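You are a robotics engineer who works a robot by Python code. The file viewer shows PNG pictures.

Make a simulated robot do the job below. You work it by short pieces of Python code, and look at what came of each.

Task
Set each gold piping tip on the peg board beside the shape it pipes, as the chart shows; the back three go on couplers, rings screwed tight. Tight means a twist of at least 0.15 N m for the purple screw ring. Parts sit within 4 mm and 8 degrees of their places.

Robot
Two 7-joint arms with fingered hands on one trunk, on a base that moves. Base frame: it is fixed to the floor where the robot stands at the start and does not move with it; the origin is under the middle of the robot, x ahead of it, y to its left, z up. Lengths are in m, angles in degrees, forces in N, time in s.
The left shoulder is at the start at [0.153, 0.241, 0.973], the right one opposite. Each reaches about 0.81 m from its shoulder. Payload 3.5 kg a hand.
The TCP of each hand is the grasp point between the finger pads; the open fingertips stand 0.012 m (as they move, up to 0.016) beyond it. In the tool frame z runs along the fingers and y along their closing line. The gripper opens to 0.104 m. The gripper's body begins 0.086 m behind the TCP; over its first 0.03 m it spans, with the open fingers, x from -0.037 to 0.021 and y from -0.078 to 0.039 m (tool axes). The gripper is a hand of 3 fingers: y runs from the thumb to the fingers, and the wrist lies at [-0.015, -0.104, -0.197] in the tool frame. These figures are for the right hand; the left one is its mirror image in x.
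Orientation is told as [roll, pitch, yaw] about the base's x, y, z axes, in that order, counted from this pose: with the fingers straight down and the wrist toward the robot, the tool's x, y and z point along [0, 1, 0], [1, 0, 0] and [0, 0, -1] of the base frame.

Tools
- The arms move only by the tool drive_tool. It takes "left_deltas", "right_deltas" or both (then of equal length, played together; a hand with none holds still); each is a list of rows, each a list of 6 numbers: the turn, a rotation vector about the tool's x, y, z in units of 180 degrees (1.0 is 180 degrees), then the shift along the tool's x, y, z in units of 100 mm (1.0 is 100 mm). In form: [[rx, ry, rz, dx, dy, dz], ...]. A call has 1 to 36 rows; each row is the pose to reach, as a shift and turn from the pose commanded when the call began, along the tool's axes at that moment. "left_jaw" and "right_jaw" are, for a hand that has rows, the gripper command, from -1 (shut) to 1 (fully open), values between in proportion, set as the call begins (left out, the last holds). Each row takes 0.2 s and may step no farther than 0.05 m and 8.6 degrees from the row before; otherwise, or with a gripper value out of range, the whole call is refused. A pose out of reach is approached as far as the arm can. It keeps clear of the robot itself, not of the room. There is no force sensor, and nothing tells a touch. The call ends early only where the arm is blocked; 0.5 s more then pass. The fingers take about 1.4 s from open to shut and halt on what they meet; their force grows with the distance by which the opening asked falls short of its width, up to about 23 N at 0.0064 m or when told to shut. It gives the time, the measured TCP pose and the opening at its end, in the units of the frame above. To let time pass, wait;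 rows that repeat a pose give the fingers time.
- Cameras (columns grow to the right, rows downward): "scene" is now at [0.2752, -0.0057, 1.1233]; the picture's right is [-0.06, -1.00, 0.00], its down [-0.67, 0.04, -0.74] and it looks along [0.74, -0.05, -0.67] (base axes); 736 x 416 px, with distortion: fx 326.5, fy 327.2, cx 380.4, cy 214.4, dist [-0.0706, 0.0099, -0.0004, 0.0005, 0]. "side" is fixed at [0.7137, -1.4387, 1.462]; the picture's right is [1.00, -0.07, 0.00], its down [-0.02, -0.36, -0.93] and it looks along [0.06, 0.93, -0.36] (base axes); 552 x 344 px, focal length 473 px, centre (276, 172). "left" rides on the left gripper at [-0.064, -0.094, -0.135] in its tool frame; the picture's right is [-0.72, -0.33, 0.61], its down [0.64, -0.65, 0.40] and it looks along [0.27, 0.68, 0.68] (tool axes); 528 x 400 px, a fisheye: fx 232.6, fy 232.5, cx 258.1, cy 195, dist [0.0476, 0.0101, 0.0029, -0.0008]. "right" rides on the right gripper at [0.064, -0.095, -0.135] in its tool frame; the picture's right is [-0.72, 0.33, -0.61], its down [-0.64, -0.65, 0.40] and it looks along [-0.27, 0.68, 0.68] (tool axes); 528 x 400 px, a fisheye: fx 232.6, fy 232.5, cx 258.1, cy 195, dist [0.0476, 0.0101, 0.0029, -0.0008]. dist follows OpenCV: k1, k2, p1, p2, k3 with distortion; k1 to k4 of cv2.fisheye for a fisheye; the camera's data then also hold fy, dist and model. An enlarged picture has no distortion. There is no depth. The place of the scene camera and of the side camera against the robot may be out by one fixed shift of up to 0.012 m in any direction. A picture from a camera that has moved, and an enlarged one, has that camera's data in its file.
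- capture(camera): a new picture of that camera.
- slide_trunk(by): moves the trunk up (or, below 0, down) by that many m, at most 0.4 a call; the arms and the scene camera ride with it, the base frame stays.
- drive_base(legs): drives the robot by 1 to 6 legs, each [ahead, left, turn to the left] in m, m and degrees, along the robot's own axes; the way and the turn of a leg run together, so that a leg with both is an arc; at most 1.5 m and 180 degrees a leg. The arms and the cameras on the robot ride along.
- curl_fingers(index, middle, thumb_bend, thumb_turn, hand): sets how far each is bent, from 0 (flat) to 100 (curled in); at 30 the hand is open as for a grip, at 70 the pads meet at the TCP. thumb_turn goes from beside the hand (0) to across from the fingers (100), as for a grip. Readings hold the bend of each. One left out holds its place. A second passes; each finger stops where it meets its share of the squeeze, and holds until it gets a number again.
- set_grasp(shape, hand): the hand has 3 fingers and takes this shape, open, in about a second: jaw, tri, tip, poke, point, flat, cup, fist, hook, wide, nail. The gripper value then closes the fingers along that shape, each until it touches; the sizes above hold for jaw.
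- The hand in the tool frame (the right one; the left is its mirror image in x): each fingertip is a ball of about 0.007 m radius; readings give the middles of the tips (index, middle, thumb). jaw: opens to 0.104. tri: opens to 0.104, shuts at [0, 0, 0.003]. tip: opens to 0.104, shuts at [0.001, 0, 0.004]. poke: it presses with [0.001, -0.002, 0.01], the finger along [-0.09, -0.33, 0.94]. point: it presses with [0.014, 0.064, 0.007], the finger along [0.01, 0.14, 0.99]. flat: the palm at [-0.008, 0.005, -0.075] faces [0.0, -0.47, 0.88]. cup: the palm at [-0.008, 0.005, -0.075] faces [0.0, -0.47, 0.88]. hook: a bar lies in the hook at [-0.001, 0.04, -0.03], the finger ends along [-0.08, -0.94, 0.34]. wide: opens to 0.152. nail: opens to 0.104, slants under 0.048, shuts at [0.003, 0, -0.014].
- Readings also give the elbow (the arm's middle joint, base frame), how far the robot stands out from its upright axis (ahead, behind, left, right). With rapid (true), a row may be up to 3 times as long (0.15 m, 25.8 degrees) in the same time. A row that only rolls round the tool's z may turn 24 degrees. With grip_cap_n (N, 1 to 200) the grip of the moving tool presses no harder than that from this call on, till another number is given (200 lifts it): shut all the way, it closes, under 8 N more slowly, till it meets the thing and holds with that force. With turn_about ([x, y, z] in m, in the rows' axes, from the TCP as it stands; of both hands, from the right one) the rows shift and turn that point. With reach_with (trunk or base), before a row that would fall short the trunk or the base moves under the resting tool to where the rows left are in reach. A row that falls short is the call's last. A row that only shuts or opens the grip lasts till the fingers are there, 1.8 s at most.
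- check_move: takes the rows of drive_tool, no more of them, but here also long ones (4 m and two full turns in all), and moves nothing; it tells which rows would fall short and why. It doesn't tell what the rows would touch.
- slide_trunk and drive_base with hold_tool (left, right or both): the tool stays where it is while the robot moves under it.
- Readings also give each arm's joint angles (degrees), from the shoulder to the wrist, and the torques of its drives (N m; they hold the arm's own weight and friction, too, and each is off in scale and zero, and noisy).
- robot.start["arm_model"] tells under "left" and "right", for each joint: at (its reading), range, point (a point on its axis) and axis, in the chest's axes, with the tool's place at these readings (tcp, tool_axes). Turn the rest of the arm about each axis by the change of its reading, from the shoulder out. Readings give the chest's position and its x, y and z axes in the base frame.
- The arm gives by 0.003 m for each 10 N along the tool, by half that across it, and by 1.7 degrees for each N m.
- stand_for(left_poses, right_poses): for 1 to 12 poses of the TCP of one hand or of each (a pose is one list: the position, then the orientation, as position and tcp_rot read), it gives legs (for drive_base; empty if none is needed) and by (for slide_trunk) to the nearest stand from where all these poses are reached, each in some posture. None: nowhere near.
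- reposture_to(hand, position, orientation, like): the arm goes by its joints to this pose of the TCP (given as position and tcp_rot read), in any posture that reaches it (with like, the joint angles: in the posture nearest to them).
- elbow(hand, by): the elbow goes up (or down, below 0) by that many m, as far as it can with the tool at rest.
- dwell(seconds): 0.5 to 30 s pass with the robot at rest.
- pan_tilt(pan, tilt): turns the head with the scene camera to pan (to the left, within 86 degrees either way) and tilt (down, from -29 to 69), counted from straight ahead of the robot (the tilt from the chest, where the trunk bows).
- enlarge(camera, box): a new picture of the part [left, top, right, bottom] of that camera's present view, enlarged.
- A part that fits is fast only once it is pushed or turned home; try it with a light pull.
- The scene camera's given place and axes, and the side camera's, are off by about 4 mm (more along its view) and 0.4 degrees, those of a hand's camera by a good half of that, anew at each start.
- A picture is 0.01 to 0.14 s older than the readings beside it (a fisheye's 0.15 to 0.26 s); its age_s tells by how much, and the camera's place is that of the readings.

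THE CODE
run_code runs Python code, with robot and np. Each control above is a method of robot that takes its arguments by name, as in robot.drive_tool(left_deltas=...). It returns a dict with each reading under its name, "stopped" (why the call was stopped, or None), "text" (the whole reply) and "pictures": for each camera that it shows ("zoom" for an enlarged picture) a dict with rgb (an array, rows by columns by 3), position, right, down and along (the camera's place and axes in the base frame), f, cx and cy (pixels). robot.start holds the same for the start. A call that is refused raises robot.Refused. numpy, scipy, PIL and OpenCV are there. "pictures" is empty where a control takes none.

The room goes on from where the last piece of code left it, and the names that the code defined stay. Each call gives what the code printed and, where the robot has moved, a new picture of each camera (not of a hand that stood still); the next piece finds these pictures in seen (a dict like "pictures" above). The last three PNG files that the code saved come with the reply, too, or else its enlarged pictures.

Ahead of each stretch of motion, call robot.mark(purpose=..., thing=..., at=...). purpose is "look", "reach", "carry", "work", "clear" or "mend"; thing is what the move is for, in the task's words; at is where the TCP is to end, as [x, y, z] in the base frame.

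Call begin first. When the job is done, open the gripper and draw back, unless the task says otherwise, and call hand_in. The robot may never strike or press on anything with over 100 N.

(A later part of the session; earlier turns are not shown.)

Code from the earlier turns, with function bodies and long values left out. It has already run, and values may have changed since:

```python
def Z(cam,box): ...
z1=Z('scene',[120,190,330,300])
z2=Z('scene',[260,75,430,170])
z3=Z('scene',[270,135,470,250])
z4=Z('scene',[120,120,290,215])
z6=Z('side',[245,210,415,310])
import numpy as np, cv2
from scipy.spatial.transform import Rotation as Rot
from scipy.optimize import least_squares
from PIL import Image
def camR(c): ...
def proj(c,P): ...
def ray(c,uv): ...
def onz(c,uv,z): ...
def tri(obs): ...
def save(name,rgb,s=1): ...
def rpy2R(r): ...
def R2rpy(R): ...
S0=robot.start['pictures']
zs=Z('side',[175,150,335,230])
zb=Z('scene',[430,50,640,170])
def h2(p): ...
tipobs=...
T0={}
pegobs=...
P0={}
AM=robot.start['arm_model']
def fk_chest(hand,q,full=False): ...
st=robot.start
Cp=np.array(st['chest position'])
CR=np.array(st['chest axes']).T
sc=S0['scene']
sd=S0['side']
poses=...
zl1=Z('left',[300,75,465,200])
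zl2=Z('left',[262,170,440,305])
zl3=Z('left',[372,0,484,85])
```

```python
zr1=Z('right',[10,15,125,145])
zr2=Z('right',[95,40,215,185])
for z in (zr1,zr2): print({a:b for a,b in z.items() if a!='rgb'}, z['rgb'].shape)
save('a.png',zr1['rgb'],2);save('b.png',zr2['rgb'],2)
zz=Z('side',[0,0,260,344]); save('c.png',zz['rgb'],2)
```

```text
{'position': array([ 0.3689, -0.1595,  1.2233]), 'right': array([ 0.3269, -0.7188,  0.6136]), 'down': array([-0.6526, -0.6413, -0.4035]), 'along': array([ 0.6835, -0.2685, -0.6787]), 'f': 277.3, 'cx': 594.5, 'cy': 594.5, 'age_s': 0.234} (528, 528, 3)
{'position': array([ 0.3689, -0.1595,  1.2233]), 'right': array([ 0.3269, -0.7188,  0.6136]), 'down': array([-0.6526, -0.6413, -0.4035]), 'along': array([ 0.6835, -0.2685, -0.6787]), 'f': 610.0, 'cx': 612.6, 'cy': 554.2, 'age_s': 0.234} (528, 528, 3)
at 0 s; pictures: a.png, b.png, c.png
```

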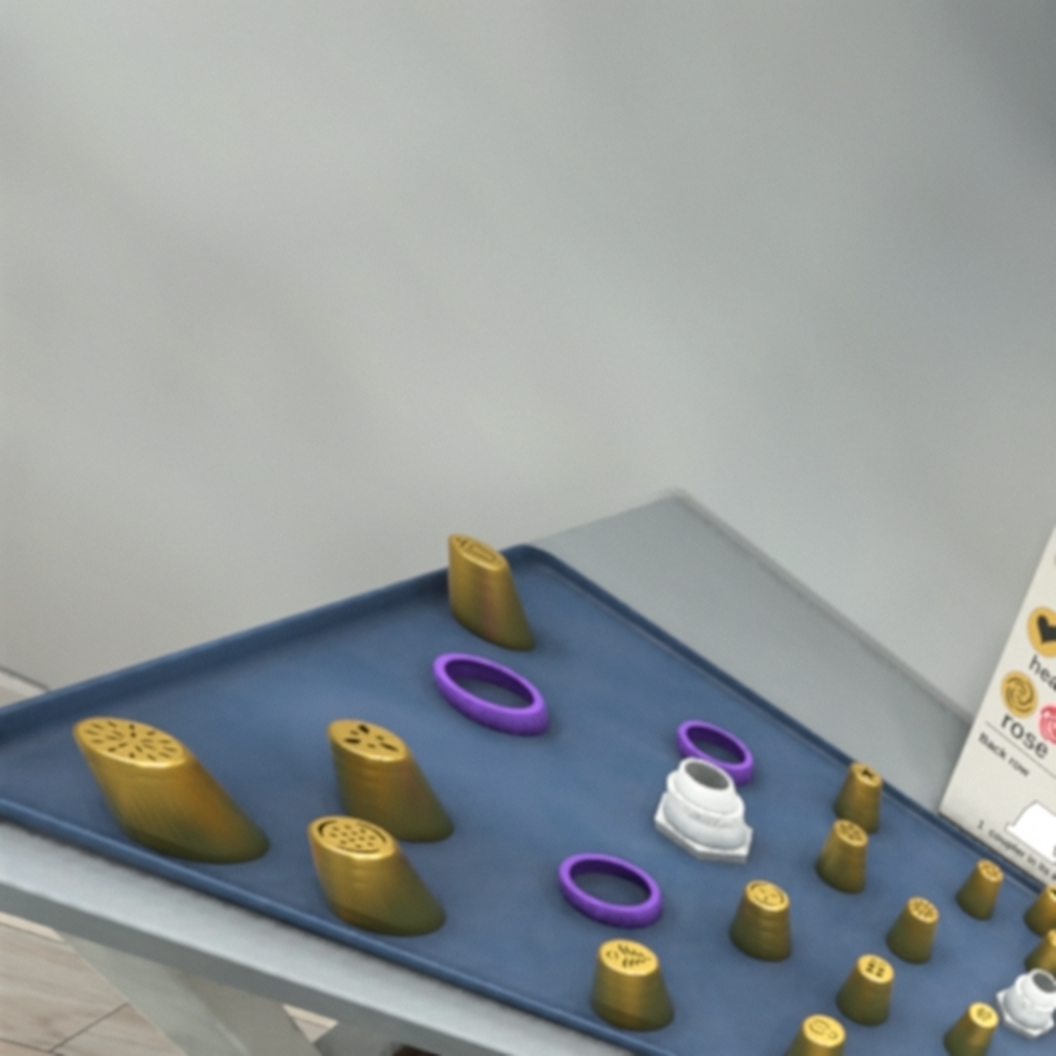

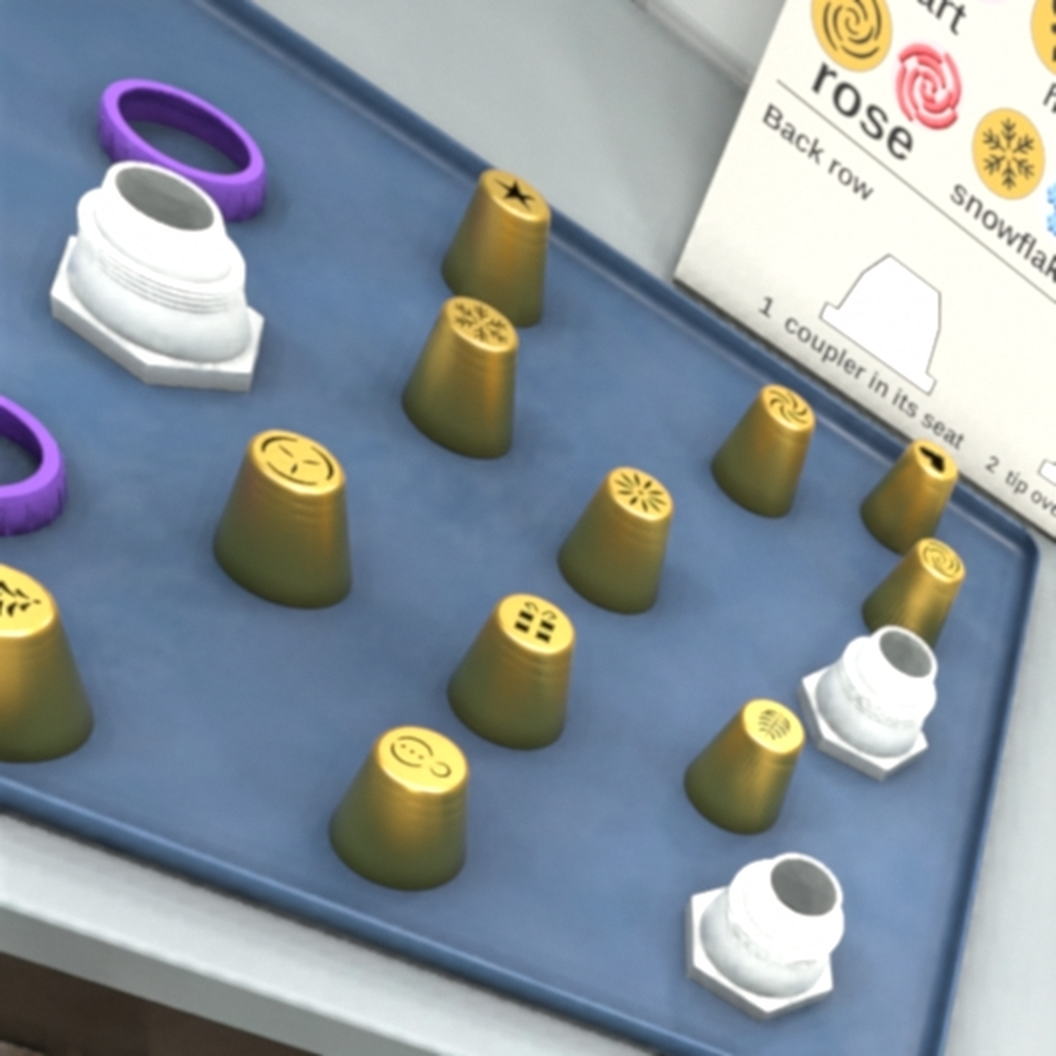

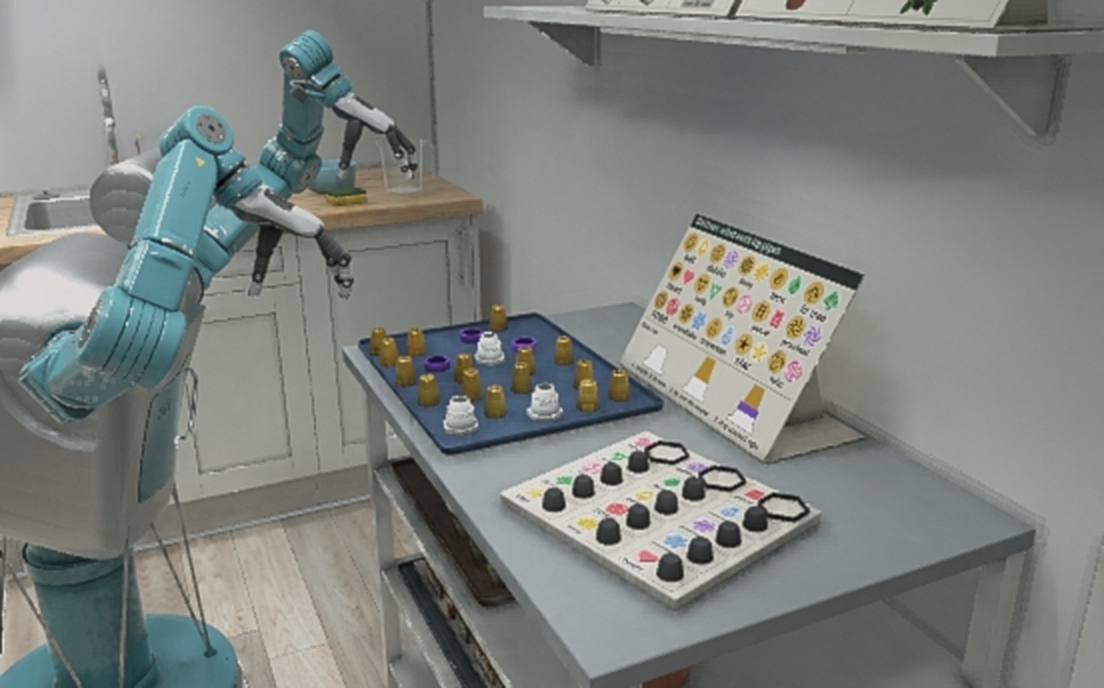

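```python
OBS=[] # (camname, cam, name, uv)
for k,o in tipobs.items():
    OBS.append(('scene',o[0][0],'T_'+k,o[0][1])); OBS.append(('side',o[1][0],'T_'+k,o[1][1]))
for k,(a,b) in pegobs.items():
    if k.startswith('corner'): continue
    OBS.append(('scene',zb,'P_'+k,h2(a))); OBS.append(('side',z6,'P_'+k,h2(b)))
for k,uv in dict(heart=(201,415),rose=(319,394),cB=(454,398),cA=(811,428),fern=(573,482),pinwheel=(187,511),daisy=(322,586),parcel=(499,636),snowman=(695,692),star=(53,671),snowflake=(186,683),lily=(373,769),cC=(156,829),fir=(584,913),r1=(358,953)).items(): OBS.append(('left',zl1,'T_'+k,h2(uv)))
for k,uv in dict(bell=(56,423),holly=(441,535),tulip=(644,563),dahlia=(551,710),r2=(223,450),r3=(217,244),r1=(558,361)).items(): OBS.append(('left',zl2,'T_'+k,h2(uv)))
for k,uv in dict(s0=(114,893),s1=(140,807),s2=(164,727)).items(): OBS.append(('left',zl3,'P_'+k,h2(uv)))
for k,uv in dict(bell=(477,552),holly=(366,740),tulip=(352,836),dahlia=(131,741),fir=(628,956),r2=(488,683),r1=(609,880)).items(): OBS.append(('right',zr1,'T_'+k,h2(uv)))
for k,uv in dict(star=(516,193),snowflake=(481,323),lily=(299,461),daisy=(640,493),pinwheel=(787,408),heart=(933,458),rose=(940,559),parcel=(537,624),snowman=(422,760),fern=(773,725),cB=(905,653),cA=(804,886),cC=(165,198),r3=(183,135)).items(): OBS.append(('right',zr2,'T_'+k,h2(uv)))
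def corr(c,x):
    # x: rot(3, rad, camera axes), shift(3, m, camera axes)
    R=camR(c); d=dict(c); Rn=(R.T@Rot.from_rotvec(x[:3]).as_matrix()).T
    d['right'],d['down'],d['along']=Rn; d['position']=np.asarray(c['position'])+R.T@x[3:6]; return d
cams=['scene','side','left','right']
names=sorted(set(o[2] for o in OBS))
def kind(n):
    if n.startswith('P_'): return 'seat' if n[2:] in('s0','s1','s2') else 'peg'
    if n[2:] in('cA','cB','cC'): return 'coup'
    if n[2:] in('r1','r2','r3'): return 'ring'
    return 'tip'
kinds=['tip','coup','ring','peg','seat']
init={**{'T_'+k:v for k,v in T0.items()},**{'P_'+k:v for k,v in P0.items()}}
def unpack(x):
    C={c:x[6*i:6*i+6] for i,c in enumerate(cams)}; zk=dict(zip(kinds,x[24:29]))
    P={n:np.r_[x[29+2*i:31+2*i],zk[kind(n)]] for i,n in enumerate(names)}
    return C,zk,P
def resid(x,pr=True):
    C,zk,P=unpack(x); r=[]; cache={}
    for cn,c,n,uv in OBS:
        if id(c) not in cache: cache[id(c)]=corr(c,C[cn])
        r+=list((proj(cache[id(c)],P[n])[0]-uv)/0.7)
    if pr:
        for cn in cams:
            sr,sp=(np.radians(.4),.007) if cn in('scene','side') else (np.radians(.22),.002)
            r+=list(C[cn][:3]/sr)+list(C[cn][3:]/sp)
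    return np.array(r)
x0=np.r_[np.zeros(24),0.868,0.872,0.837,0.86,0.846,np.concatenate([init[n][:2] for n in names])]
sol=least_squares(resid,x0,x_scale=0.001,loss='soft_l1')
C0,zk,PB=unpack(sol.x)
for c in cams: print(c,np.degrees(C0[c][:3]),C0[c][3:]*1000, camR(S0[c]).T@C0[c][3:]*1000)
print(zk); rr=resid(sol.x,False).reshape(-1,2)*0.7; print('rms',np.sqrt((rr**2).mean()),np.abs(rr).max())
for n in names: print(n,PB[n])
```

```text
scene [-0.4173  0.212  -0.162 ] [ 4.0654 -1.1771  4.9534] [ 4.1927 -4.3299 -2.4743]
side [ 0.3042 -0.0113  0.064 ] [4.2445 0.7776 0.2411] [ 4.2316 -0.3349 -0.8124]
left [-0.1249 -0.033   0.1094] [-0.2973 -0.1798 -2.5321] [-1.5182 -0.581   1.9722]
right [0.0098 0.2125 0.1216] [-1.2393 -0.1568  0.8202] [ 0.2578  0.7711 -1.2539]
{'tip': np.float64(0.8706565154064815), 'coup': np.float64(0.8741431755837242), 'ring': np.float64(0.8409087768171278), 'peg': np.float64(0.8614108045193816), 'seat': np.float64(0.8471536580405558)}
rms 0.39876492806403024 1.7725837637237871
P_bell [ 0.9315 -0.4     0.8614]
P_daisy [ 0.8496 -0.4634  0.8614]
P_fern [ 0.9727 -0.3691  0.8614]
P_fir [ 0.8305 -0.3539  0.8614]
P_heart [ 0.9096 -0.5432  0.8614]
P_holly [ 0.912  -0.2909  0.8614]
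P_lily [ 0.8713 -0.3215  0.8614]
P_pinwheel [ 0.9917 -0.4789  0.8614]
P_rose [ 0.8905 -0.4314  0.8614]
P_s0 [ 0.9585 -0.255   0.8472]
P_s1 [ 1.0188 -0.3338  0.8472]
P_s2 [ 1.0796 -0.4129  0.8472]
P_snowflake [ 0.9509 -0.5103  0.8614]
P_snowman [ 1.0325 -0.4479  0.8614]
P_star [ 0.7896 -0.3848  0.8614]
T_bell [0.728  0.3293 0.8707]
T_cA [ 0.6646 -0.1187  0.8741]
T_cB [ 0.7964 -0.0795  0.8741]
T_cC [0.7102 0.1595 0.8741]
T_dahlia [0.5067 0.2148 0.8707]
T_daisy [0.7627 0.0233 0.8707]
T_fern [ 0.7176 -0.0694  0.8707]
T_fir [0.566  0.0668 0.8707]
T_heart [ 0.9218 -0.0186  0.8707]
T_holly [0.5744 0.2078 0.8707]
T_lily [0.6666 0.0742 0.8707]
T_parcel [0.6797 0.0004 0.8707]
T_pinwheel [0.8689 0.0293 0.8707]
T_r1 [0.6161 0.1308 0.8409]
T_r2 [0.6758 0.27   0.8409]
T_r3 [0.7737 0.2125 0.8409]
T_rose [ 0.8668 -0.0568  0.8707]
T_snowflake [0.7722 0.0988 0.8707]
T_snowman [ 0.6092 -0.0182  0.8707]
T_star [0.8435 0.143  0.8707]
T_tulip [0.5288 0.1597 0.8707]
at 0 s; pictures: none, as the robot has not moved
```

```python
zcA=Z('scene',[405,140,470,200]); zsA=Z('side',[215,192,285,220]); zr=Z('scene',[235,185,325,250])
zseat=Z('scene',[450,60,545,115]); zseat2=Z('side',[318,215,410,265])
for z in (zcA,zsA,zr,zseat,zseat2): print(z['f'],z['cx'],z['cy'])
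save('a.png',zcA['rgb'],2);save('b.png',zsA['rgb'],2);save('c.png',zr['rgb'],2)
```

```text
2246.4 -27.6 515.1
3726.5 481.0 -96.1
2062.4 1009.8 187.9
2299.5 -478.2 1120.8
2835.4 -252.0 -236.0
at 0 s; pictures: a.png, b.png, c.png
```

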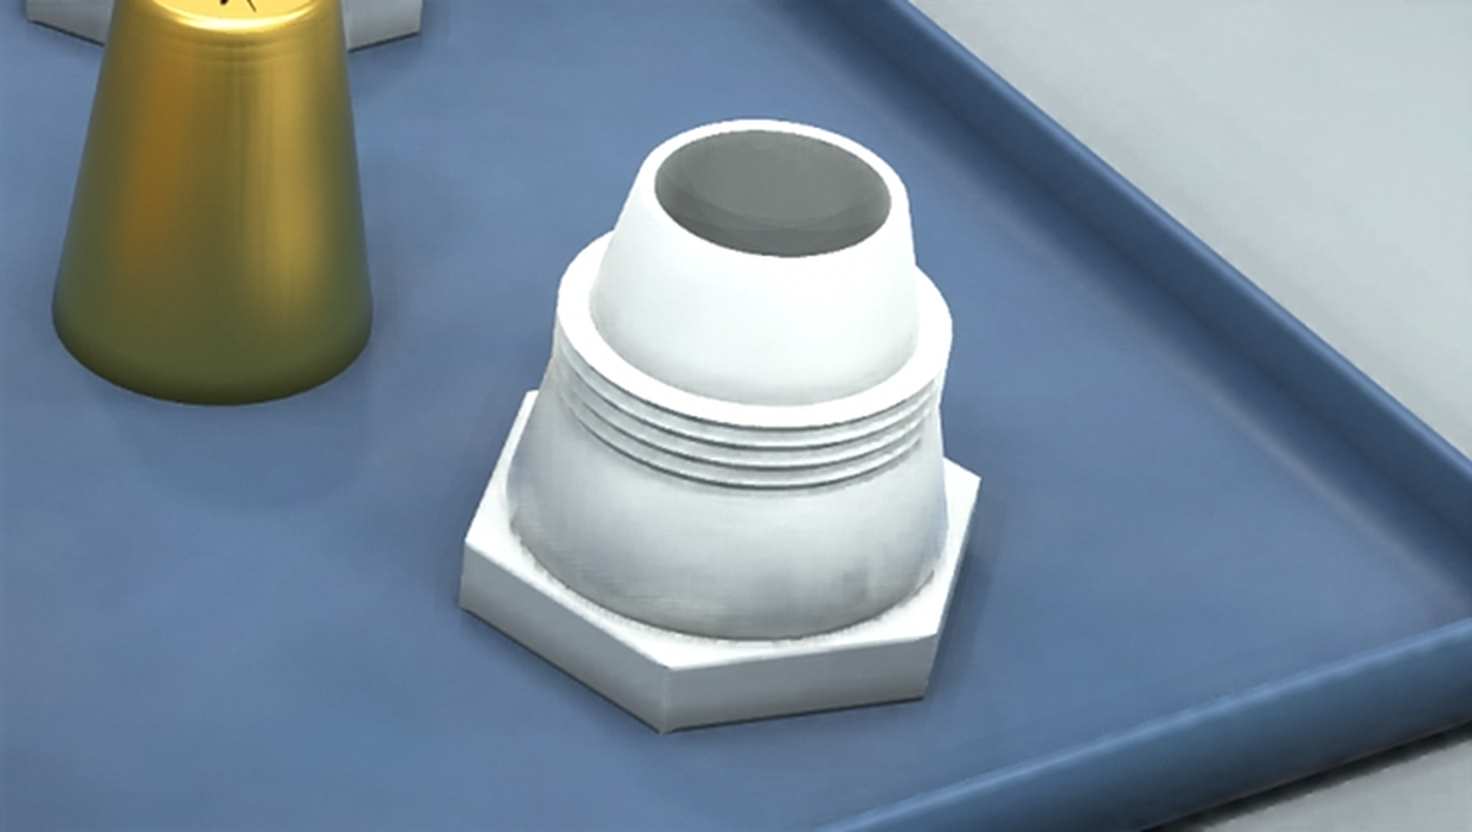

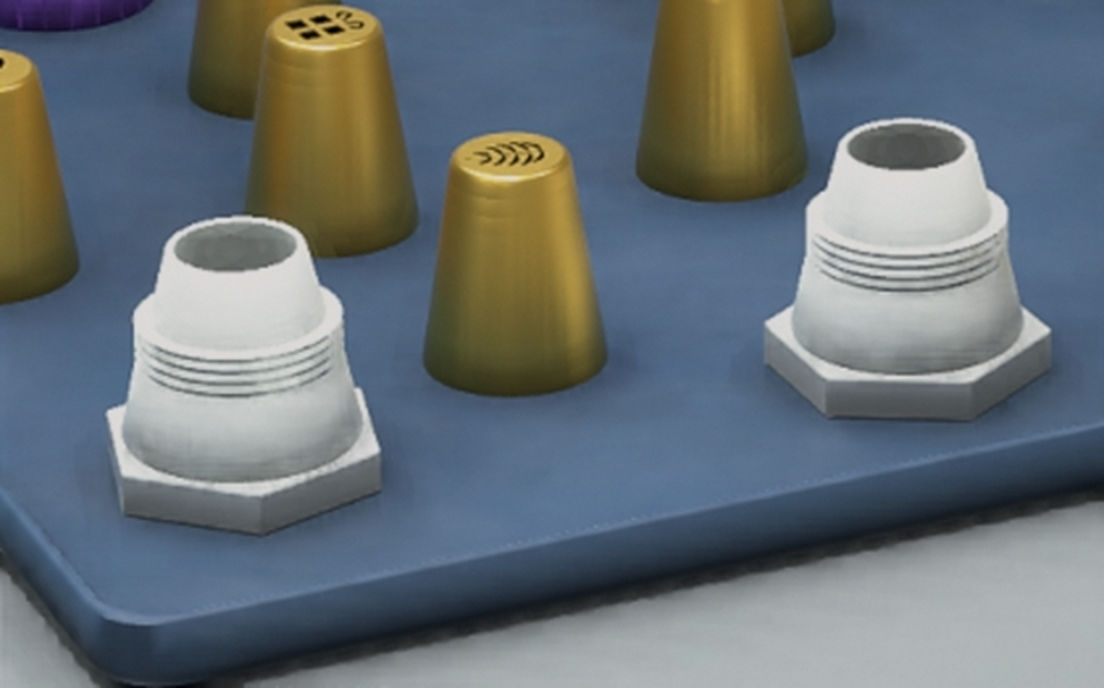

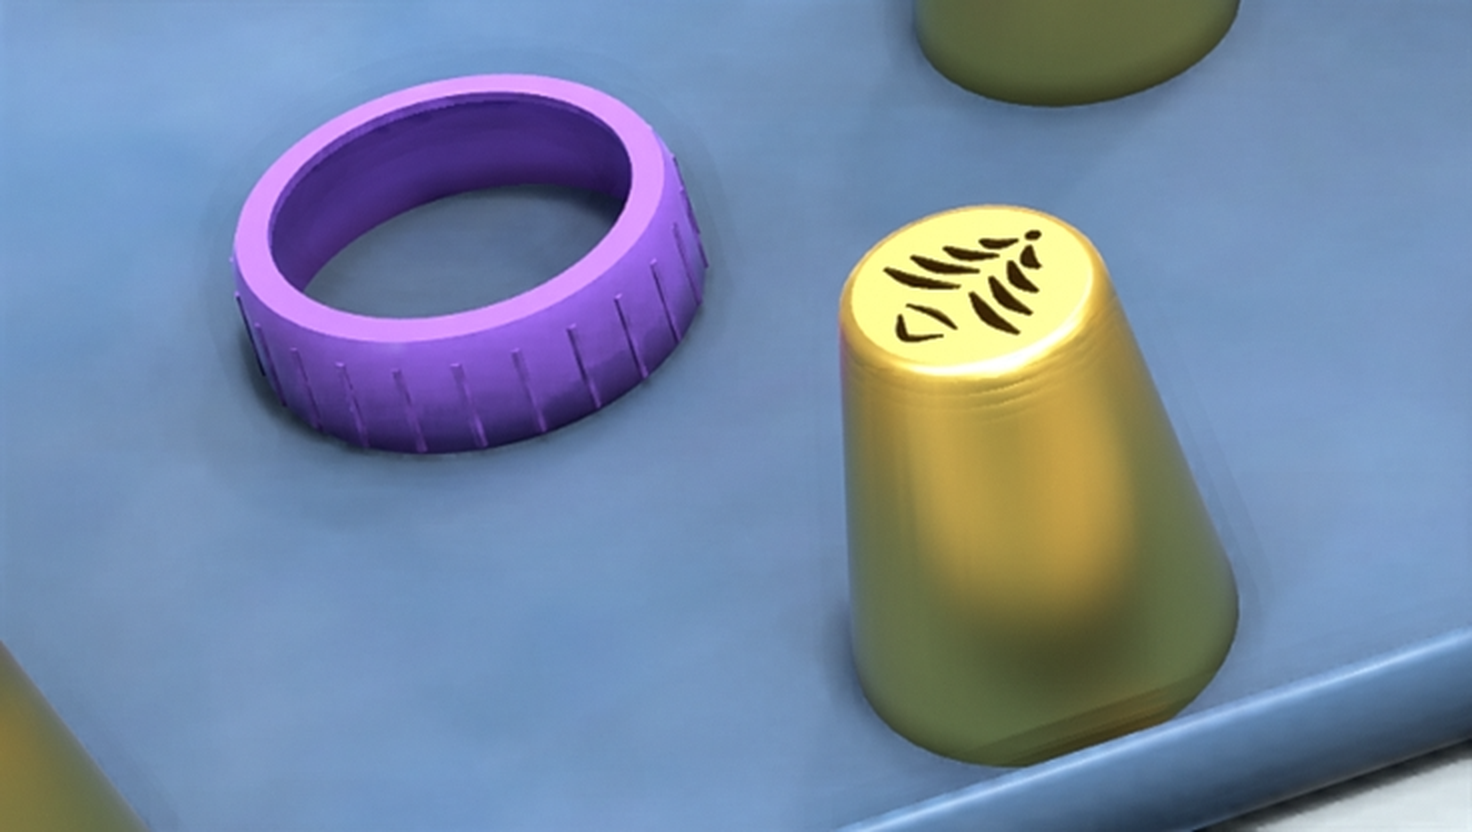

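```python
def cs(z): return corr(z,C0['scene'])
def cd(z): return corr(z,C0['side'])
def fitcirc(obs,xy,z0,r0,freexy=False):
    # obs list of (cam,uv) on a horizontal circle about xy
    def f(p):
        c=p[2:4] if freexy else xy
        return [(np.linalg.norm(onz(cam,uv,p[0])[:2]-c)-p[1])*1000 for cam,uv in obs]
    s=least_squares(f,[z0,r0]+(list(xy) if freexy else []),x_scale=1e-3); return s.x,np.abs(s.fun).max()
A=cs(zcA); B=cd(zsA); Cc=cs(zr)
xy=PB['T_cA'][:2]
def L(c,l): return [(c,h2(u)) for u in l]
print('coup top inner',fitcirc(L(A,[(655,187),(891,203),(760,130),(788,257)])+L(B,[(175,247),(296,245),(236,222),(236,271)]),xy,.874,.0115,True))
print('coup shoulder outer',fitcirc(L(A,[(557,305),(952,328),(770,427),(640,397),(890,403)])+L(B,[(133,318),(343,314),(238,359)]),xy,.86,.019))
print('coup shoulder inner',fitcirc(L(A,[(592,305),(919,325),(770,405)])+L(B,[(154,318),(322,314),(238,350)]),xy,.86,.016))
print('coup thread bottom',fitcirc(L(A,[(770,488),(660,468),(880,463)])+L(B,[(238,396),(131,355),(344,351)]),xy,.855,.019))
print('coup body bottom',fitcirc(L(A,[(506,500),(947,520),(750,640)])+L(B,[(123,432),(363,427),(243,482)]),xy,.84,.022))
for a,b in [((669,668),None),((466,541),None),((936,635),None),((980,478),None)]: pass
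# hex corners
def hexfit(obs,xy,z,rad,ang,nlev=2):
    def f(p):
        r=[]
        for cam,uv,lev in obs:
            a=p[3]+np.arange(6)*np.pi/3
            V=np.c_[p[0]+p[2]*np.cos(a),p[1]+p[2]*np.sin(a),np.full(6,p[4+lev])]
            d=proj(cam,V)-uv; r+=list(d[np.argmin((d**2).sum(1))])
        return np.array(r)
    best=None
    for a0 in np.radians([0,15,30,45]):
        s=least_squares(f,[*xy,rad,a0]+list(z),x_scale=1e-3)
        if best is None or s.cost<best.cost: best=s
    x=best.x.copy(); x[3]=np.degrees(x[3])%60; return x,np.abs(best.fun).max()
o=[(A,h2(u),0) for u in [(669,668),(466,541),(936,635),(980,478),(526,394)]]+[(A,h2(u),1) for u in [(663,733),(460,604),(923,697)]]
o+=[(B,h2(u),0) for u in [(107,411),(122,477),(262,494),(381,453),(363,389)]]+[(B,h2(u),1) for u in [(124,514),(263,534),(381,490)]]
print('hex cA',hexfit(o,xy,[.835,.827],.027,0))
o=[(B,h2(u),0) for u in [(765,323),(826,379),(974,383),(1052,328)]]+[(B,h2(u),1) for u in [(766,360),(826,415),(972,420),(1050,365)]]+[(cs(z2),u,0) for u in [(548,273),(672,277)]]
print('hex cB',hexfit(o,PB['T_cB'][:2],[.835,.827],.027,0))
o=[(cs(z4),u,0) for u in [(508,214),(541,249),(620,244),(664,200)]]+[(cs(z4),u,1) for u in [(546,266),(625,260),(668,217)]]+[(corr(zr2,C0['right']),h2(u),0) for u in [(52,293),(147,361),(253,366),(264,317)]]
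print('hex cC',hexfit(o,PB['T_cC'][:2],[.835,.827],.027,0))
xy=PB['T_r1'][:2]
print('ring outer',fitcirc(L(Cc,[(235,245),(665,170),(500,73),(400,342),(570,292),(330,120)]),xy,.841,.021))
print('ring inner',fitcirc(L(Cc,[(269,240),(632,170),(495,92),(410,319),(550,277),(340,139)]),xy,.841,.018))
print('ring bottom',fitcirc(L(Cc,[(430,453),(600,408),(703,285),(270,385)]),xy,.827,.021))
xy=PB['T_fern'][:2]
print('tip bottom',fitcirc(L(A,[(53,312),(372,310),(215,404)])+L(B,[(423,354),(608,352),(516,394)]),xy,.827,.017))
print('tip top',fitcirc(L(B,[(451,158),(572,156),(512,132),(512,180)]),xy,.870,.011))
save('a.png',zseat['rgb'],2);save('b.png',zseat2['rgb'],2)
```

```text
coup top inner (array([ 0.8736,  0.0117,  0.6649, -0.1194]), np.float64(0.45357880699702263))
coup shoulder outer (array([0.859 , 0.0201]), np.float64(0.9391063756822582))
coup shoulder inner (array([0.8591, 0.0165]), np.float64(0.7478164676899615))
coup thread bottom (array([0.8514, 0.0201]), np.float64(1.264559042042028))
coup body bottom (array([0.8344, 0.0234]), np.float64(0.7145381774530217))
hex cA (array([ 0.6648, -0.1192,  0.0289, 38.0159,  0.8341,  0.8258]), np.float64(1.414010588119794))
hex cB (array([ 0.7966, -0.0801,  0.0289, 52.8459,  0.8343,  0.8262]), np.float64(0.9713199669594133))
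hex cC (array([ 0.7108,  0.1596,  0.0287, 36.763 ,  0.8338,  0.8256]), np.float64(3.467652801342524))
ring outer (array([0.8414, 0.0215]), np.float64(0.6312514280005544))
ring inner (array([0.8414, 0.0181]), np.float64(0.6878100962953888))
ring bottom (array([0.8272, 0.0229]), np.float64(0.8340041344496313))
tip bottom (array([0.8258, 0.0186]), np.float64(0.46197080490554754))
tip top (array([0.8693, 0.0121]), np.float64(0.5420316737472854))
at 0 s; pictures: a.png, b.png
```

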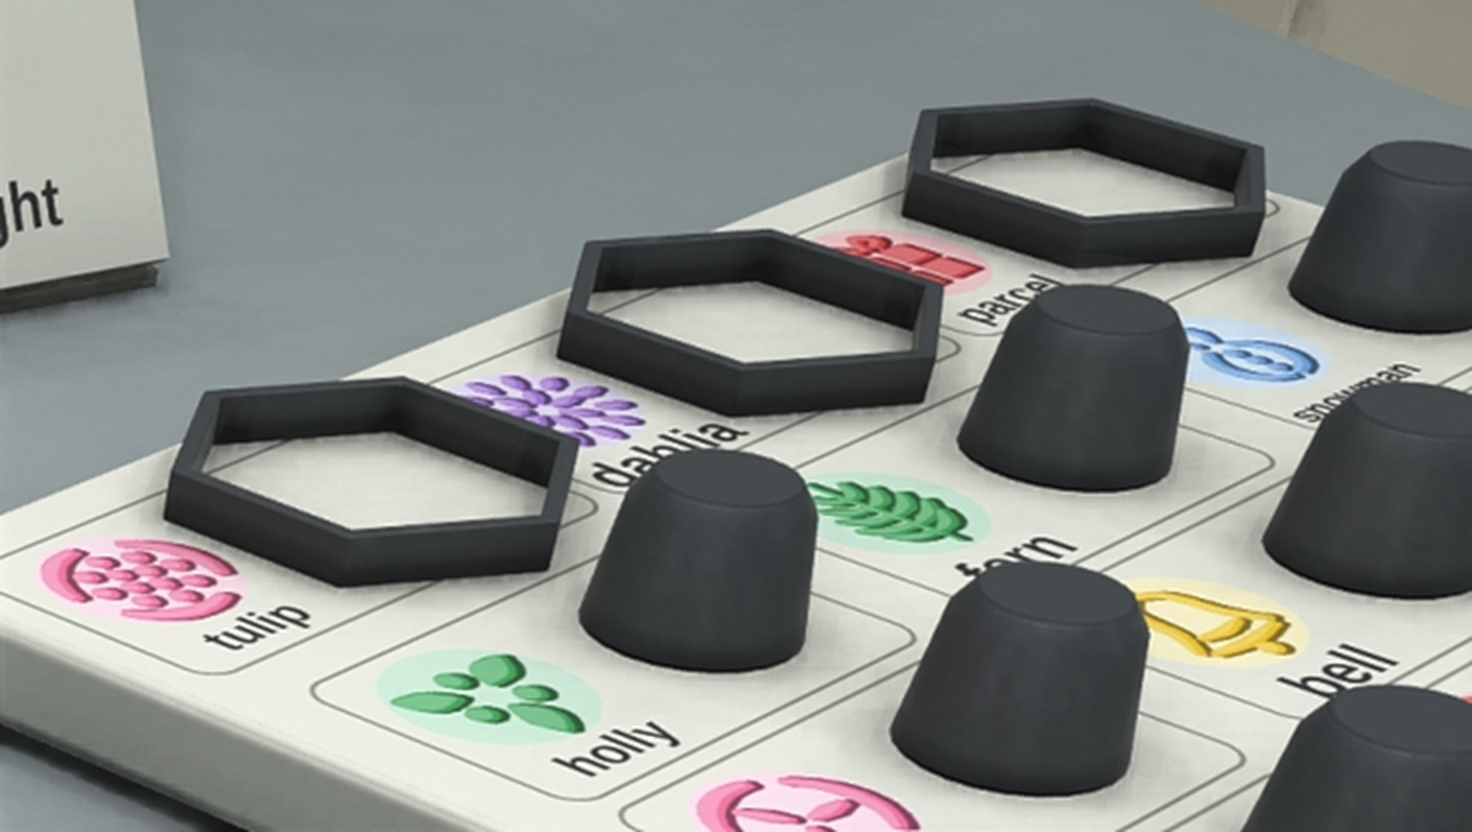

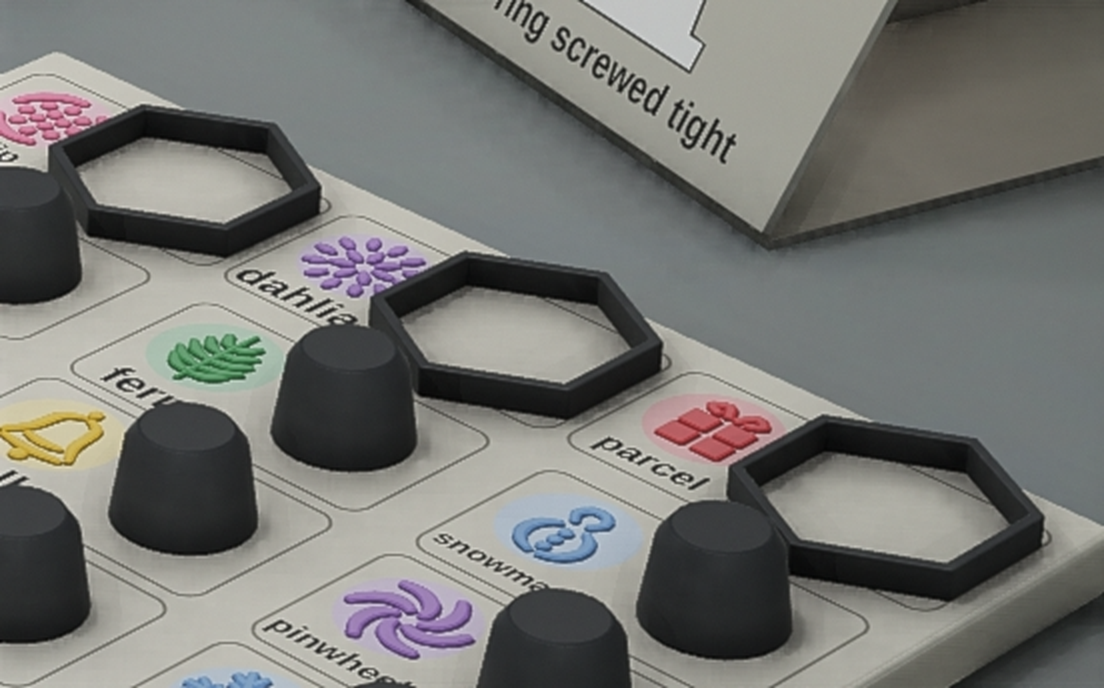

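```python
A=cs(zseat);B=cd(zseat2)
def LL(c,l,lev): return [(c,h2(u),lev) for u in l]
o=LL(A,[(204,392),(403,377),(579,440),(558,521),(345,540),(171,474)],0)+LL(A,[(164,519),(340,586),(550,569)],1)+LL(B,[(143,105),(275,123),(321,184),(224,227),(88,206),(49,147)],0)+LL(B,[(224,256),(320,212),(89,235)],1)
print('s0 outer',hexfit(o,PB['P_s0'][:2],[.847,.838],.034,0))
o=LL(A,[(218,399),(400,385),(560,444),(542,515),(349,531),(191,472)],0)+LL(B,[(148,111),(268,127),(307,183),(221,222),(97,203),(62,149)],0)
print('s0 inner',hexfit(o,PB['P_s0'][:2],[.847],.031,0))
o=LL(A,[(585,241),(773,229),(943,285),(933,354),(738,371),(565,315)],0)+LL(A,[(556,358),(731,416),(924,401)],1)+LL(B,[(467,252),(606,272),(662,341),(568,391),(419,366),(371,300)],0)+LL(B,[(567,419),(661,369),(420,396)],1)
print('s1 outer',hexfit(o,PB['P_s1'][:2],[.847,.838],.034,0))
o=LL(A,[(921,110),(1093,99),(1265,148),(1262,210),(1086,224),(910,173)],0)+LL(A,[(902,214),(1076,268),(1251,254)],1)+LL(B,[(821,416),(977,438),(1044,517),(952,571),(789,543),(729,469)],0)+LL(B,[(948,600),(1041,545)],1)
print('s2 outer',hexfit(o,PB['P_s2'][:2],[.847,.838],.034,0))
xy=PB['P_fern'][:2]
print('peg top',fitcirc(L(A,[(1036,305),(1177,315),(1100,285),(1112,334)])+L(B,[(303,346),(392,348),(348,326),(348,369)]),xy,.861,.011))
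print('peg bottom',fitcirc(L(A,[(958,440),(1170,465),(1085,490)])+L(B,[(271,428),(417,434),(346,471)]),xy,.838,.017))
for uv in [(99,341),(694,135),(143,96),(494,44)]: print('table',onz(cs(sc),uv,0.823))
print(onz(corr(zl2,C0['left']),h2((636,995)),.823), onz(corr(zl3,C0['left']),h2((1056,330)),.823),onz(corr(zl3,C0['left']),h2((590,1056)),.823), onz(cd(zz),h2((588,680)),.823),onz(cd(zz),h2((343,348)),.823),onz(cd(zz),h2((1034,530)),.823))
print('chart', onz(cd(zz),h2((621,360)),.823),onz(cd(zz),h2((764,461)),.823))
for uv in [(695,214),(863,275),(484,6),(995,30)]:
    print(uv,[ (np.round(onz(cd(zz),h2(uv),z),3)) for z in ((1.03,1.06,1.09) if uv[1]>100 else (1.40,1.42,1.44))])
print(tri([(cd(zz),h2((695,214))),(corr(S0['right'],C0['right']),(207,-5))]), tri([(cd(zz),h2((863,275))),(corr(S0['right'],C0['right']),(324,55))]))
```

```text
s0 outer (array([ 0.9583, -0.2551,  0.0327, 37.4418,  0.847 ,  0.8399]), np.float64(1.8622277584806284))
s0 inner (array([ 0.9584, -0.2551,  0.0296, 37.3578,  0.8468]), np.float64(1.2335427848029212))
s1 outer (array([ 1.0189, -0.3343,  0.0327, 37.2344,  0.8469,  0.8398]), np.float64(1.9692958573775172))
s2 outer (array([ 1.0792, -0.4133,  0.0328, 37.4011,  0.8469,  0.84  ]), np.float64(1.9639248676444936))
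peg top (array([0.8612, 0.01  ]), np.float64(1.439817987258835))
peg bottom (array([0.8398, 0.0158]), np.float64(0.9088210478629608))
table [0.4326 0.2572 0.823 ]
table [ 0.797  -0.6749  0.823 ]
table [1.04   0.5025 0.823 ]
table [ 1.3945 -0.4528  0.823 ]
[0.4338 0.2538 0.823 ] [ 0.7933 -0.651   0.823 ] [ 0.622  -0.2253  0.823 ] [ 0.802  -0.6904  0.823 ] [0.433  0.2503 0.823 ] [ 1.3877 -0.4554  0.823 ]
chart [0.9484 0.1532 0.823 ] [ 1.1008 -0.251   0.823 ]
(695, 214) [array([1.13, 0.42, 1.03]), array([1.101, 0.291, 1.06 ]), array([1.073, 0.161, 1.09 ])]
(863, 275) [array([ 1.308, -0.026,  1.03 ]), array([ 1.267, -0.124,  1.06 ]), array([ 1.226, -0.222,  1.09 ])]
(484, 6) [array([0.712, 1.925, 1.4  ]), array([0.714, 0.825, 1.42 ]), array([ 0.716, -0.274,  1.44 ])]
(995, 30) [array([ 1.469, -0.012,  1.4  ]), array([ 1.224, -0.478,  1.42 ]), array([ 0.978, -0.945,  1.44 ])]
(array([1.0721, 0.1868, 1.0465]), [np.float64(0.03753725894999918), np.float64(0.03753725894999887)]) (array([ 1.2339, -0.2029,  1.0841]), [np.float64(5.727134890247572e-05), np.float64(5.727134890257219e-05)])
at 0 s; pictures: none, as the robot has not moved
```

```python
TH=np.radians(21.4); U=np.array([np.cos(TH),np.sin(TH)]); V=np.array([-np.sin(TH),np.cos(TH)])
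def Rz(a): return Rot.from_euler('z',a,degrees=True).as_matrix()
RNG=np.array(AM['right']['range'])
def ik(hand,Cp,CR,P,R,q0,it=40):
    q=np.array(q0,float); Pc=CR.T@(P-Cp); Rc=CR.T@R
    for i in range(it):
        p,Rt,pts,ax=fk_chest(hand,q,True)
        e=np.r_[Pc-p,0.2*Rot.from_matrix(Rc@Rt.T).as_rotvec()]
        if np.linalg.norm(e)<2e-4: break
        J=np.r_[np.cross(ax,p-pts).T,0.2*ax.T]
        w=np.ones(7)
        for _ in range(2):
            dq=w*((J*w).T@np.linalg.solve((J*w)@(J*w).T+1e-4*np.eye(6),e))
            qn=q+np.degrees(dq); bad=(qn<RNG[:,0])|(qn>RNG[:,1])
            if not bad.any(): break
            w[bad]=0.01
        dq=np.degrees(dq); dq*=min(1,20/np.abs(dq).max())
        q=np.clip(q+dq,RNG[:,0],RNG[:,1])
    return q,np.linalg.norm(e)<1e-3,Cp+CR@pts[3]
def stand(u,v,th,z):
    b=U*u+V*v; return np.r_[b,z],Rz(21.4+th)
import time
def yawrange(Cp,CR,P,step=10):
    sh=Cp+CR@[0.02,-0.2405,0]; y0=np.degrees(np.arctan2(P[1]-sh[1],P[0]-sh[0]))
    best=None
    for s in ([60,40,-20,80,60,-60,0],[30,60,20,80,60,-60,0],[90,50,-40,80,80,-80,40]):
        q,ok,el=ik('right',Cp,CR,P,rpy2R([0,0,y0]),s,80)
        if ok: best=q;break
    if best is None: return None
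    out=[]
    for sg in (-1,1):
        q=best;y=y0
        while abs(y-y0)<175:
            q2,ok,el=ik('right',Cp,CR,P,rpy2R([0,0,y+sg*step]),q,20)
            if not ok: break
            q=q2;y+=sg*step
        out.append(round(y))
    return round(y0),out,np.round(best)
t=time.time()
for cand in [(0.20,-0.27,45,1.2),(0.20,-0.24,35,1.15),(0.20,-0.30,55,1.22)]:
    Cp_,CR_=stand(*cand); print(cand,Cp_,Cp_+CR_@[0.02,-0.2405,0])
    for n in ['T_bell','T_r2','T_dahlia','T_cA','T_snowman','T_heart','P_s0','P_s1','P_s2','P_heart','P_star']:
        print('  ',n,yawrange(Cp_,CR_,np.r_[PB[n][:2],0.86]))
print(time.time()-t)
```

```text
(0.2, -0.27, 45, 1.2) [ 0.2847 -0.1784  1.2   ] [ 0.5131 -0.2564  1.2   ]
   T_bell (70, [10, 110], array([ 55.,  17., -42.,  56.,  30., -61.,  21.]))
   T_r2 (73, [-27, 153], array([ 44.,  25., -42.,  84.,  27., -71.,  30.]))
   T_dahlia (91, [1, 231], array([ 39.,  22., -55., 106.,  24., -79.,  36.]))
   T_cA None
   T_snowman None
   T_heart (30, [-120, 170], array([ -6.,  74.,  -8., 106.,  37., -62.,  65.]))
   P_s0 (0, [-130, 180], array([ 41., 113., -90., 113.,  32., -40., 112.]))
   P_s1 (-9, [-129, 91], array([ 31., 113., -89.,  96.,  41., -26., 112.]))
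   P_s2 (-15, [-95, 45], array([ 17., 107., -88.,  72.,  79., -11.,  84.]))
   P_heart (-36, [-166, 84], array([-24., 114., -95., 102., 144.,  31.,  58.]))
   P_star (-25, [-105, 35], array([  61.,  136., -127.,  141.,   10.,  -60.,  136.]))
(0.2, -0.24, 35, 1.15) [ 0.2738 -0.1505  1.15  ] [ 0.4852 -0.2669  1.15  ]
   T_bell (68, [18, 98], array([ 63.,   8., -46.,  52.,  33., -64.,  18.]))
   T_r2 (70, [-20, 150], array([ 52.,  18., -47.,  82.,  30., -76.,  29.]))
   T_dahlia (87, [-63, 227], array([ 49.,  17., -61., 108.,  31., -84.,  39.]))
   T_cA None
   T_snowman None
   T_heart (30, [-100, 150], array([ 20.,  61., -16., 102.,  38., -76.,  47.]))
   P_s0 (1, [-149, 131], array([ 21., 111., -60., 110.,  47., -40.,  95.]))
   P_s1 (-7, [-117, 83], array([ 36., 108., -73.,  92.,  60., -36.,  79.]))
   P_s2 (-14, [-84, 36], array([ 34., 102., -73.,  67.,  83., -32.,  54.]))
   P_heart (-33, [-163, 77], array([ -5.,  29.,  90., 101.,   5., -93.,   3.]))
   P_star (-21, [-101, 159], array([  54.,  135., -104.,  143.,   25.,  -56.,  120.]))
(0.2, -0.3, 55, 1.22) [ 0.2957 -0.2063  1.22  ] [ 0.5341 -0.2435  1.22  ]
   T_bell (71, [11, 121], array([ 48.,  26., -37.,  62.,  29., -61.,  24.]))
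   T_r2 (75, [-25, 165], array([ 37.,  33., -37.,  88.,  26., -70.,  33.]))
   T_dahlia (93, [-7, 243], array([ 34.,  28., -50., 107.,  22., -76.,  37.]))
   T_cA None
   T_snowman None
   T_heart (30, [-100, 210], array([-33.,  62.,  22., 110.,  30., -65.,  62.]))
   P_s0 (-2, [-152, 178], array([ 30., 116., -97., 115.,  16., -38., 141.]))
   P_s1 (-11, [-141, 99], array([  38.,  117., -108.,   99.,   25.,  -25.,  135.]))
   P_s2 (-17, [-97, 53], array([  51.,  113., -122.,   75.,   58.,  -13.,  103.]))
   P_heart (-39, [-149, 81], array([-48., 103., -89., 102., 142.,  42.,  77.]))
   P_star (-29, [-109, 41], array([  47.,  127., -136.,  141.,   -1.,  -63.,  168.]))
3.668668031692505
at 0 s; pictures: none, as the robot has not moved
```

```python
def rows_from(P0_,R0_,poses):
    return [list(Rot.from_matrix(R0_.T@R).as_rotvec()/np.pi)+list(R0_.T@(P-P0_)*10) for P,R in poses]
Pn=np.array(st['right_position']); Rn=rpy2R(st['right_tcp_rot'])
def hyp(cand,seq):
    Cp_,CR_=stand(*cand); M=CR@CR_.T
    poses=[(Cp+M@(np.array(p[:3])-Cp_), M@rpy2R([0,0,p[3]])) for p in seq]
    return robot.check_move(right_deltas=rows_from(Pn,Rn,poses))
def W(n,z,y): return [*PB[n][:2],z,y]
cand=(0.21,-0.25,40,1.25)
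r=hyp(cand,[W('T_cB',1.1,50),W('T_cB',0.86,50),W('T_cB',0.95,50),W('P_s2',0.95,0),W('P_s2',0.87,0),W('P_s2',0.95,0),W('T_cA',0.95,40),W('T_cA',0.86,40)])
print(r.keys()); print(r['text'])
```

```text
dict_keys(['stopped', 'text', 'right hand would fall short', 'right fingertips at the last pose, as now bent (base frame)', 'pictures'])
right hand would fall short: row 7, 8 (row 7: joint 4 at its end (1 is at the shoulder); short by 0.167 m and 13.0 degrees; the last pose is in reach with the trunk moved by 0.05 m; with reach_with the robot looks for a place from which the rows are in reach)
right fingertips at the last pose, as now bent (base frame): [[0.237, -0.33, 0.516], [0.231, -0.346, 0.517], [0.134, -0.293, 0.558]]
at 0 s; pictures: scene, side
```

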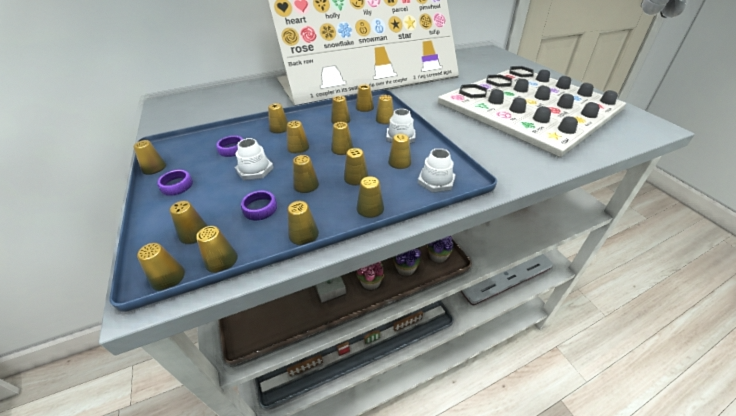

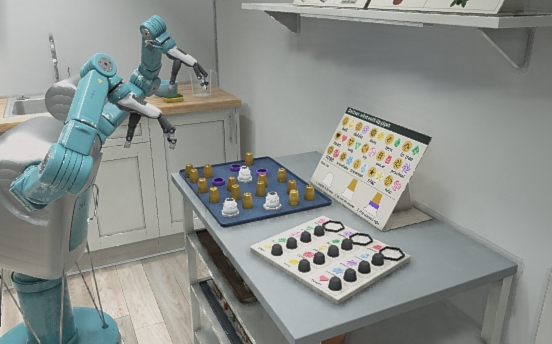

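```python
RAD={'tip':0.0186,'coup':0.029,'ring':0.023}
def clearance(name,yaw,present,ro):
    # ro: radial distance of fingertip centres from the part's axis when open
    c=PB['T_'+name][:2]; R=rpy2R([0,0,yaw]); ex=R[:2,0]; ey=R[:2,1]
    pts=[c+ex*x+ey*y for x,sg in((0.008,1),(-0.009,1),(0.002,-1)) for y in (sg*ro,sg*(ro+0.010))]
    return min(np.linalg.norm(p-PB['T_'+o][:2])-RAD[kind('T_'+o)]-0.009 for p in pts for o in present if o!=name) if len(present)>1 else 1
order=['cB','cA','cC','parcel','dahlia','tulip','r1','r3','r2','snowman','fern','holly','pinwheel','bell','lily','snowflake','rose','fir','heart','daisy','star']
cand=(0.21,-0.279,40,1.24)
Cp_,CR_=stand(*cand); SH=Cp_+CR_@[0.02,-0.2405,0]; print(Cp_,SH)
present=list(order)
ys=np.arange(0,181,15); print('yaw',ys)
for n in order:
    ro={'tip':0.031,'coup':0.036,'ring':0.037}[kind('T_'+n)]
    d=PB['T_'+n][:2]-SH[:2]
    print('%9s'%n,'dir %4.0f dist %.2f'%(np.degrees(np.arctan2(d[1],d[0])),np.linalg.norm(d)),np.array([round(1000*clearance(n,y,present,ro)) for y in ys]))
    present.remove(n)
for n in names:
    if n[0]=='P': d=PB[n][:2]-SH[:2]; print(n,'dir %4.0f dist %.2f'%(np.degrees(np.arctan2(d[1],d[0])),np.linalg.norm(d)))
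```

```text
[ 0.2973 -0.1831  1.24  ] [ 0.5181 -0.2807  1.24  ]
yaw [  0  15  30  45  60  75  90 105 120 135 150 165 180]
       cB dir   36 dist 0.34 [ 1  1  0  4 14 26 35 34 28 16  8  5  5]
       cA dir   48 dist 0.22 [14  4 -2 -1 -1  6 16 27 37 41 45 36 24]
       cC dir   66 dist 0.48 [16  7  4  4  5 12 23 27 18 13 15 23 20]
   parcel dir   60 dist 0.32 [ 8  4  6 13 16  8  6  6  6 12 17  8  4]
   dahlia dir   91 dist 0.50 [-1  0  6 16 21 11  0 -8 -9 -2  8  2  0]
    tulip dir   89 dist 0.44 [13  3 -3 -2 -3  1 10 20 28 28 21 19 22]
       r1 dir   77 dist 0.42 [20 26 15  8  7 13 17 12  5  1  6 15 27]
       r3 dir   63 dist 0.56 [37 49 59 61 50 42 39 36 28 24 26 33 38]
       r2 dir   74 dist 0.57 [24 13  5  4  4  8 17 29 39 49 55 45 34]
  snowman dir   71 dist 0.28 [52 49 42 39 40 36 29 26 27 26 30 38 48]
     fern dir   47 dist 0.29 [57 47 39 34 34 34 35 42 51 61 69 76 67]
    holly dir   83 dist 0.49 [107 108  98  88  80  74  73  75  80  89  98 105 107]
 pinwheel dir   41 dist 0.47 [13 23 32 37 28 21 18 17  8  3  4 10 20]
     bell dir   71 dist 0.65 [165 175 184 188 177 168 159 154 151 151 155 162 171]
     lily dir   67 dist 0.38 [33 33 37 43 50 60 69 61 51 44 37 32 32]
snowflake dir   56 dist 0.46 [20 15 16 14 15  9  8 12 21 31 41 38 28]
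     rose dir   33 dist 0.41 [ 6 -1 -2 -3  0  8 18 27 35 43 35 26 15]
      fir dir   82 dist 0.35 [132 134 139 147 157 166 171 160 150 142 136 133 134]
    heart dir   33 dist 0.48 [ 97 102 109 119 125 117 112 110 105  98  95  96  95]
    daisy dir   51 dist 0.39 [ 91  83  77  75  76  75  79  86  95 105 114 111 101]
     star dir   52 dist 0.53 [1000 1000 1000 1000 1000 1000 1000 1000 1000 1000 1000 1000 1000]
P_bell dir  -16 dist 0.43
P_daisy dir  -29 dist 0.38
P_fern dir  -11 dist 0.46
P_fir dir  -13 dist 0.32
P_heart dir  -34 dist 0.47
P_holly dir   -1 dist 0.39
P_lily dir   -7 dist 0.36
P_pinwheel dir  -23 dist 0.51
P_rose dir  -22 dist 0.40
P_s0 dir    3 dist 0.44
P_s1 dir   -6 dist 0.50
P_s2 dir  -13 dist 0.58
P_snowflake dir  -28 dist 0.49
P_snowman dir  -18 dist 0.54
P_star dir  -21 dist 0.29
at 0 s; pictures: none, as the robot has not moved
```

```python
for q4 in (130,140,144):
    P,Rt,pts,ax=fk_chest('right',[0,0,0,q4,0,0,0],True); print(q4,np.linalg.norm(pts[5]-pts[1]))
def arcpts(a,b,n,rmin=0.35):
    # a,b: [x,y,z,yaw]; straight unless it passes too near the shoulder
    a=np.array(a,float);b=np.array(b,float); out=[]
    ra=np.linalg.norm(a[:2]-SH[:2]); rb=np.linalg.norm(b[:2]-SH[:2])
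    for s in np.linspace(0,1,n+1)[1:]:
        p=a+(b-a)*s; d=p[:2]-SH[:2]; r=np.linalg.norm(d)
        rm=min(rmin,min(ra+0.45*s,rb+0.45*(1-s)))
        if r<rm: p[:2]=SH[:2]+d/r*rm
        out.append(list(p))
    return out
def cyc(a,ya,b,yb,zc=0.935,zp=0.85,zq=0.865):
    return [W(a,zc,ya),W(a,zp,ya),W(a,zc,ya)]+arcpts(W(a,zc,ya),W(b,zc,yb),4)+[W(b,zq,yb),W(b,zc,yb)]
def chain(lst):
    seq=[]
    for c in lst:
        s=cyc(*c)
        if seq: seq+=arcpts(seq[-1],s[0],3)[:-1]
        seq+=s
    return seq
import io,contextlib
for lst in [[('T_cB',90,'P_s2',14.6),('T_cA',135,'P_s1',14.4),('T_cC',90,'P_s0',30)],
            [('T_parcel',60,'P_s2',-10),('T_dahlia',60,'P_s1',-10)],
            [('T_r2',110,'P_s0',70),('T_snowman',120,'P_snowman',-25)],
            [('T_bell',65,'P_bell',-25),('T_fir',100,'P_fir',-25)],
            [('T_fern',110,'P_fern',-25),('T_star',60,'P_star',-25)],
            [('T_heart',40,'P_heart',-30),('T_daisy',60,'P_daisy',-30)]]:
    try: print(lst,'\n   ',hyp(cand,chain(lst))['right hand would fall short'])
    except Exception as e: print(lst,'ERR',e)
for s,(y0,y1) in [('P_s2',(45,-75)),('P_s1',(70,-85)),('P_s0',(85,-95))]:
    seq=[W('T_r3',0.95,60),W(s,0.95,y0),W(s,0.875,y0)]+[W(s,0.875,y) for y in np.linspace(y0,y1,8)[1:]]+[W(s,0.875,y) for y in np.linspace(y1,y0,8)[1:]]
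    try: print(s,hyp(cand,seq)['right hand would fall short'])
    except Exception as e: print('ERR',e)
```

```text
130 0.2979359343054599
140 0.2532962723505871
144 0.2349027583449144
[('T_cB', 90, 'P_s2', 14.6), ('T_cA', 135, 'P_s1', 14.4), ('T_cC', 90, 'P_s0', 30)] 
    row 1 (row 1: joint 4 at its end (1 is at the shoulder); short by 0.311 m and 20.0 degrees; another posture of the arm reaches the last pose; with reach_with the robot looks for a place from which the rows are in reach)
[('T_parcel', 60, 'P_s2', -10), ('T_dahlia', 60, 'P_s1', -10)] 
    row 1, 2, 3, 4, 5, 6, 7, 8, 9, 10, 11, 12 (row 1: joint 4 at its end (1 is at the shoulder); short by 0.341 m and 14.0 degrees; another posture of the arm reaches the last pose; with reach_with the robot looks for a place from which the rows are in reach)
[('T_r2', 110, 'P_s0', 70), ('T_snowman', 120, 'P_snowman', -25)] ERR 'right hand would fall short'
[('T_bell', 65, 'P_bell', -25), ('T_fir', 100, 'P_fir', -25)] ERR 'right hand would fall short'
[('T_fern', 110, 'P_fern', -25), ('T_star', 60, 'P_star', -25)] 
    row 1, 2, 3, 4, 18, 19, 20 (row 1: joint 4 at its end (1 is at the shoulder); short by 0.327 m and 32.0 degrees; the last pose is in reach with the trunk moved by 0.05 m; with reach_with the robot looks for a place from which the rows are in reach)
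[('T_heart', 40, 'P_heart', -30), ('T_daisy', 60, 'P_daisy', -30)] ERR 'right hand would fall short'
ERR 'right hand would fall short'
ERR 'right hand would fall short'
ERR 'right hand would fall short'
at 0 s; pictures: scene, side
```

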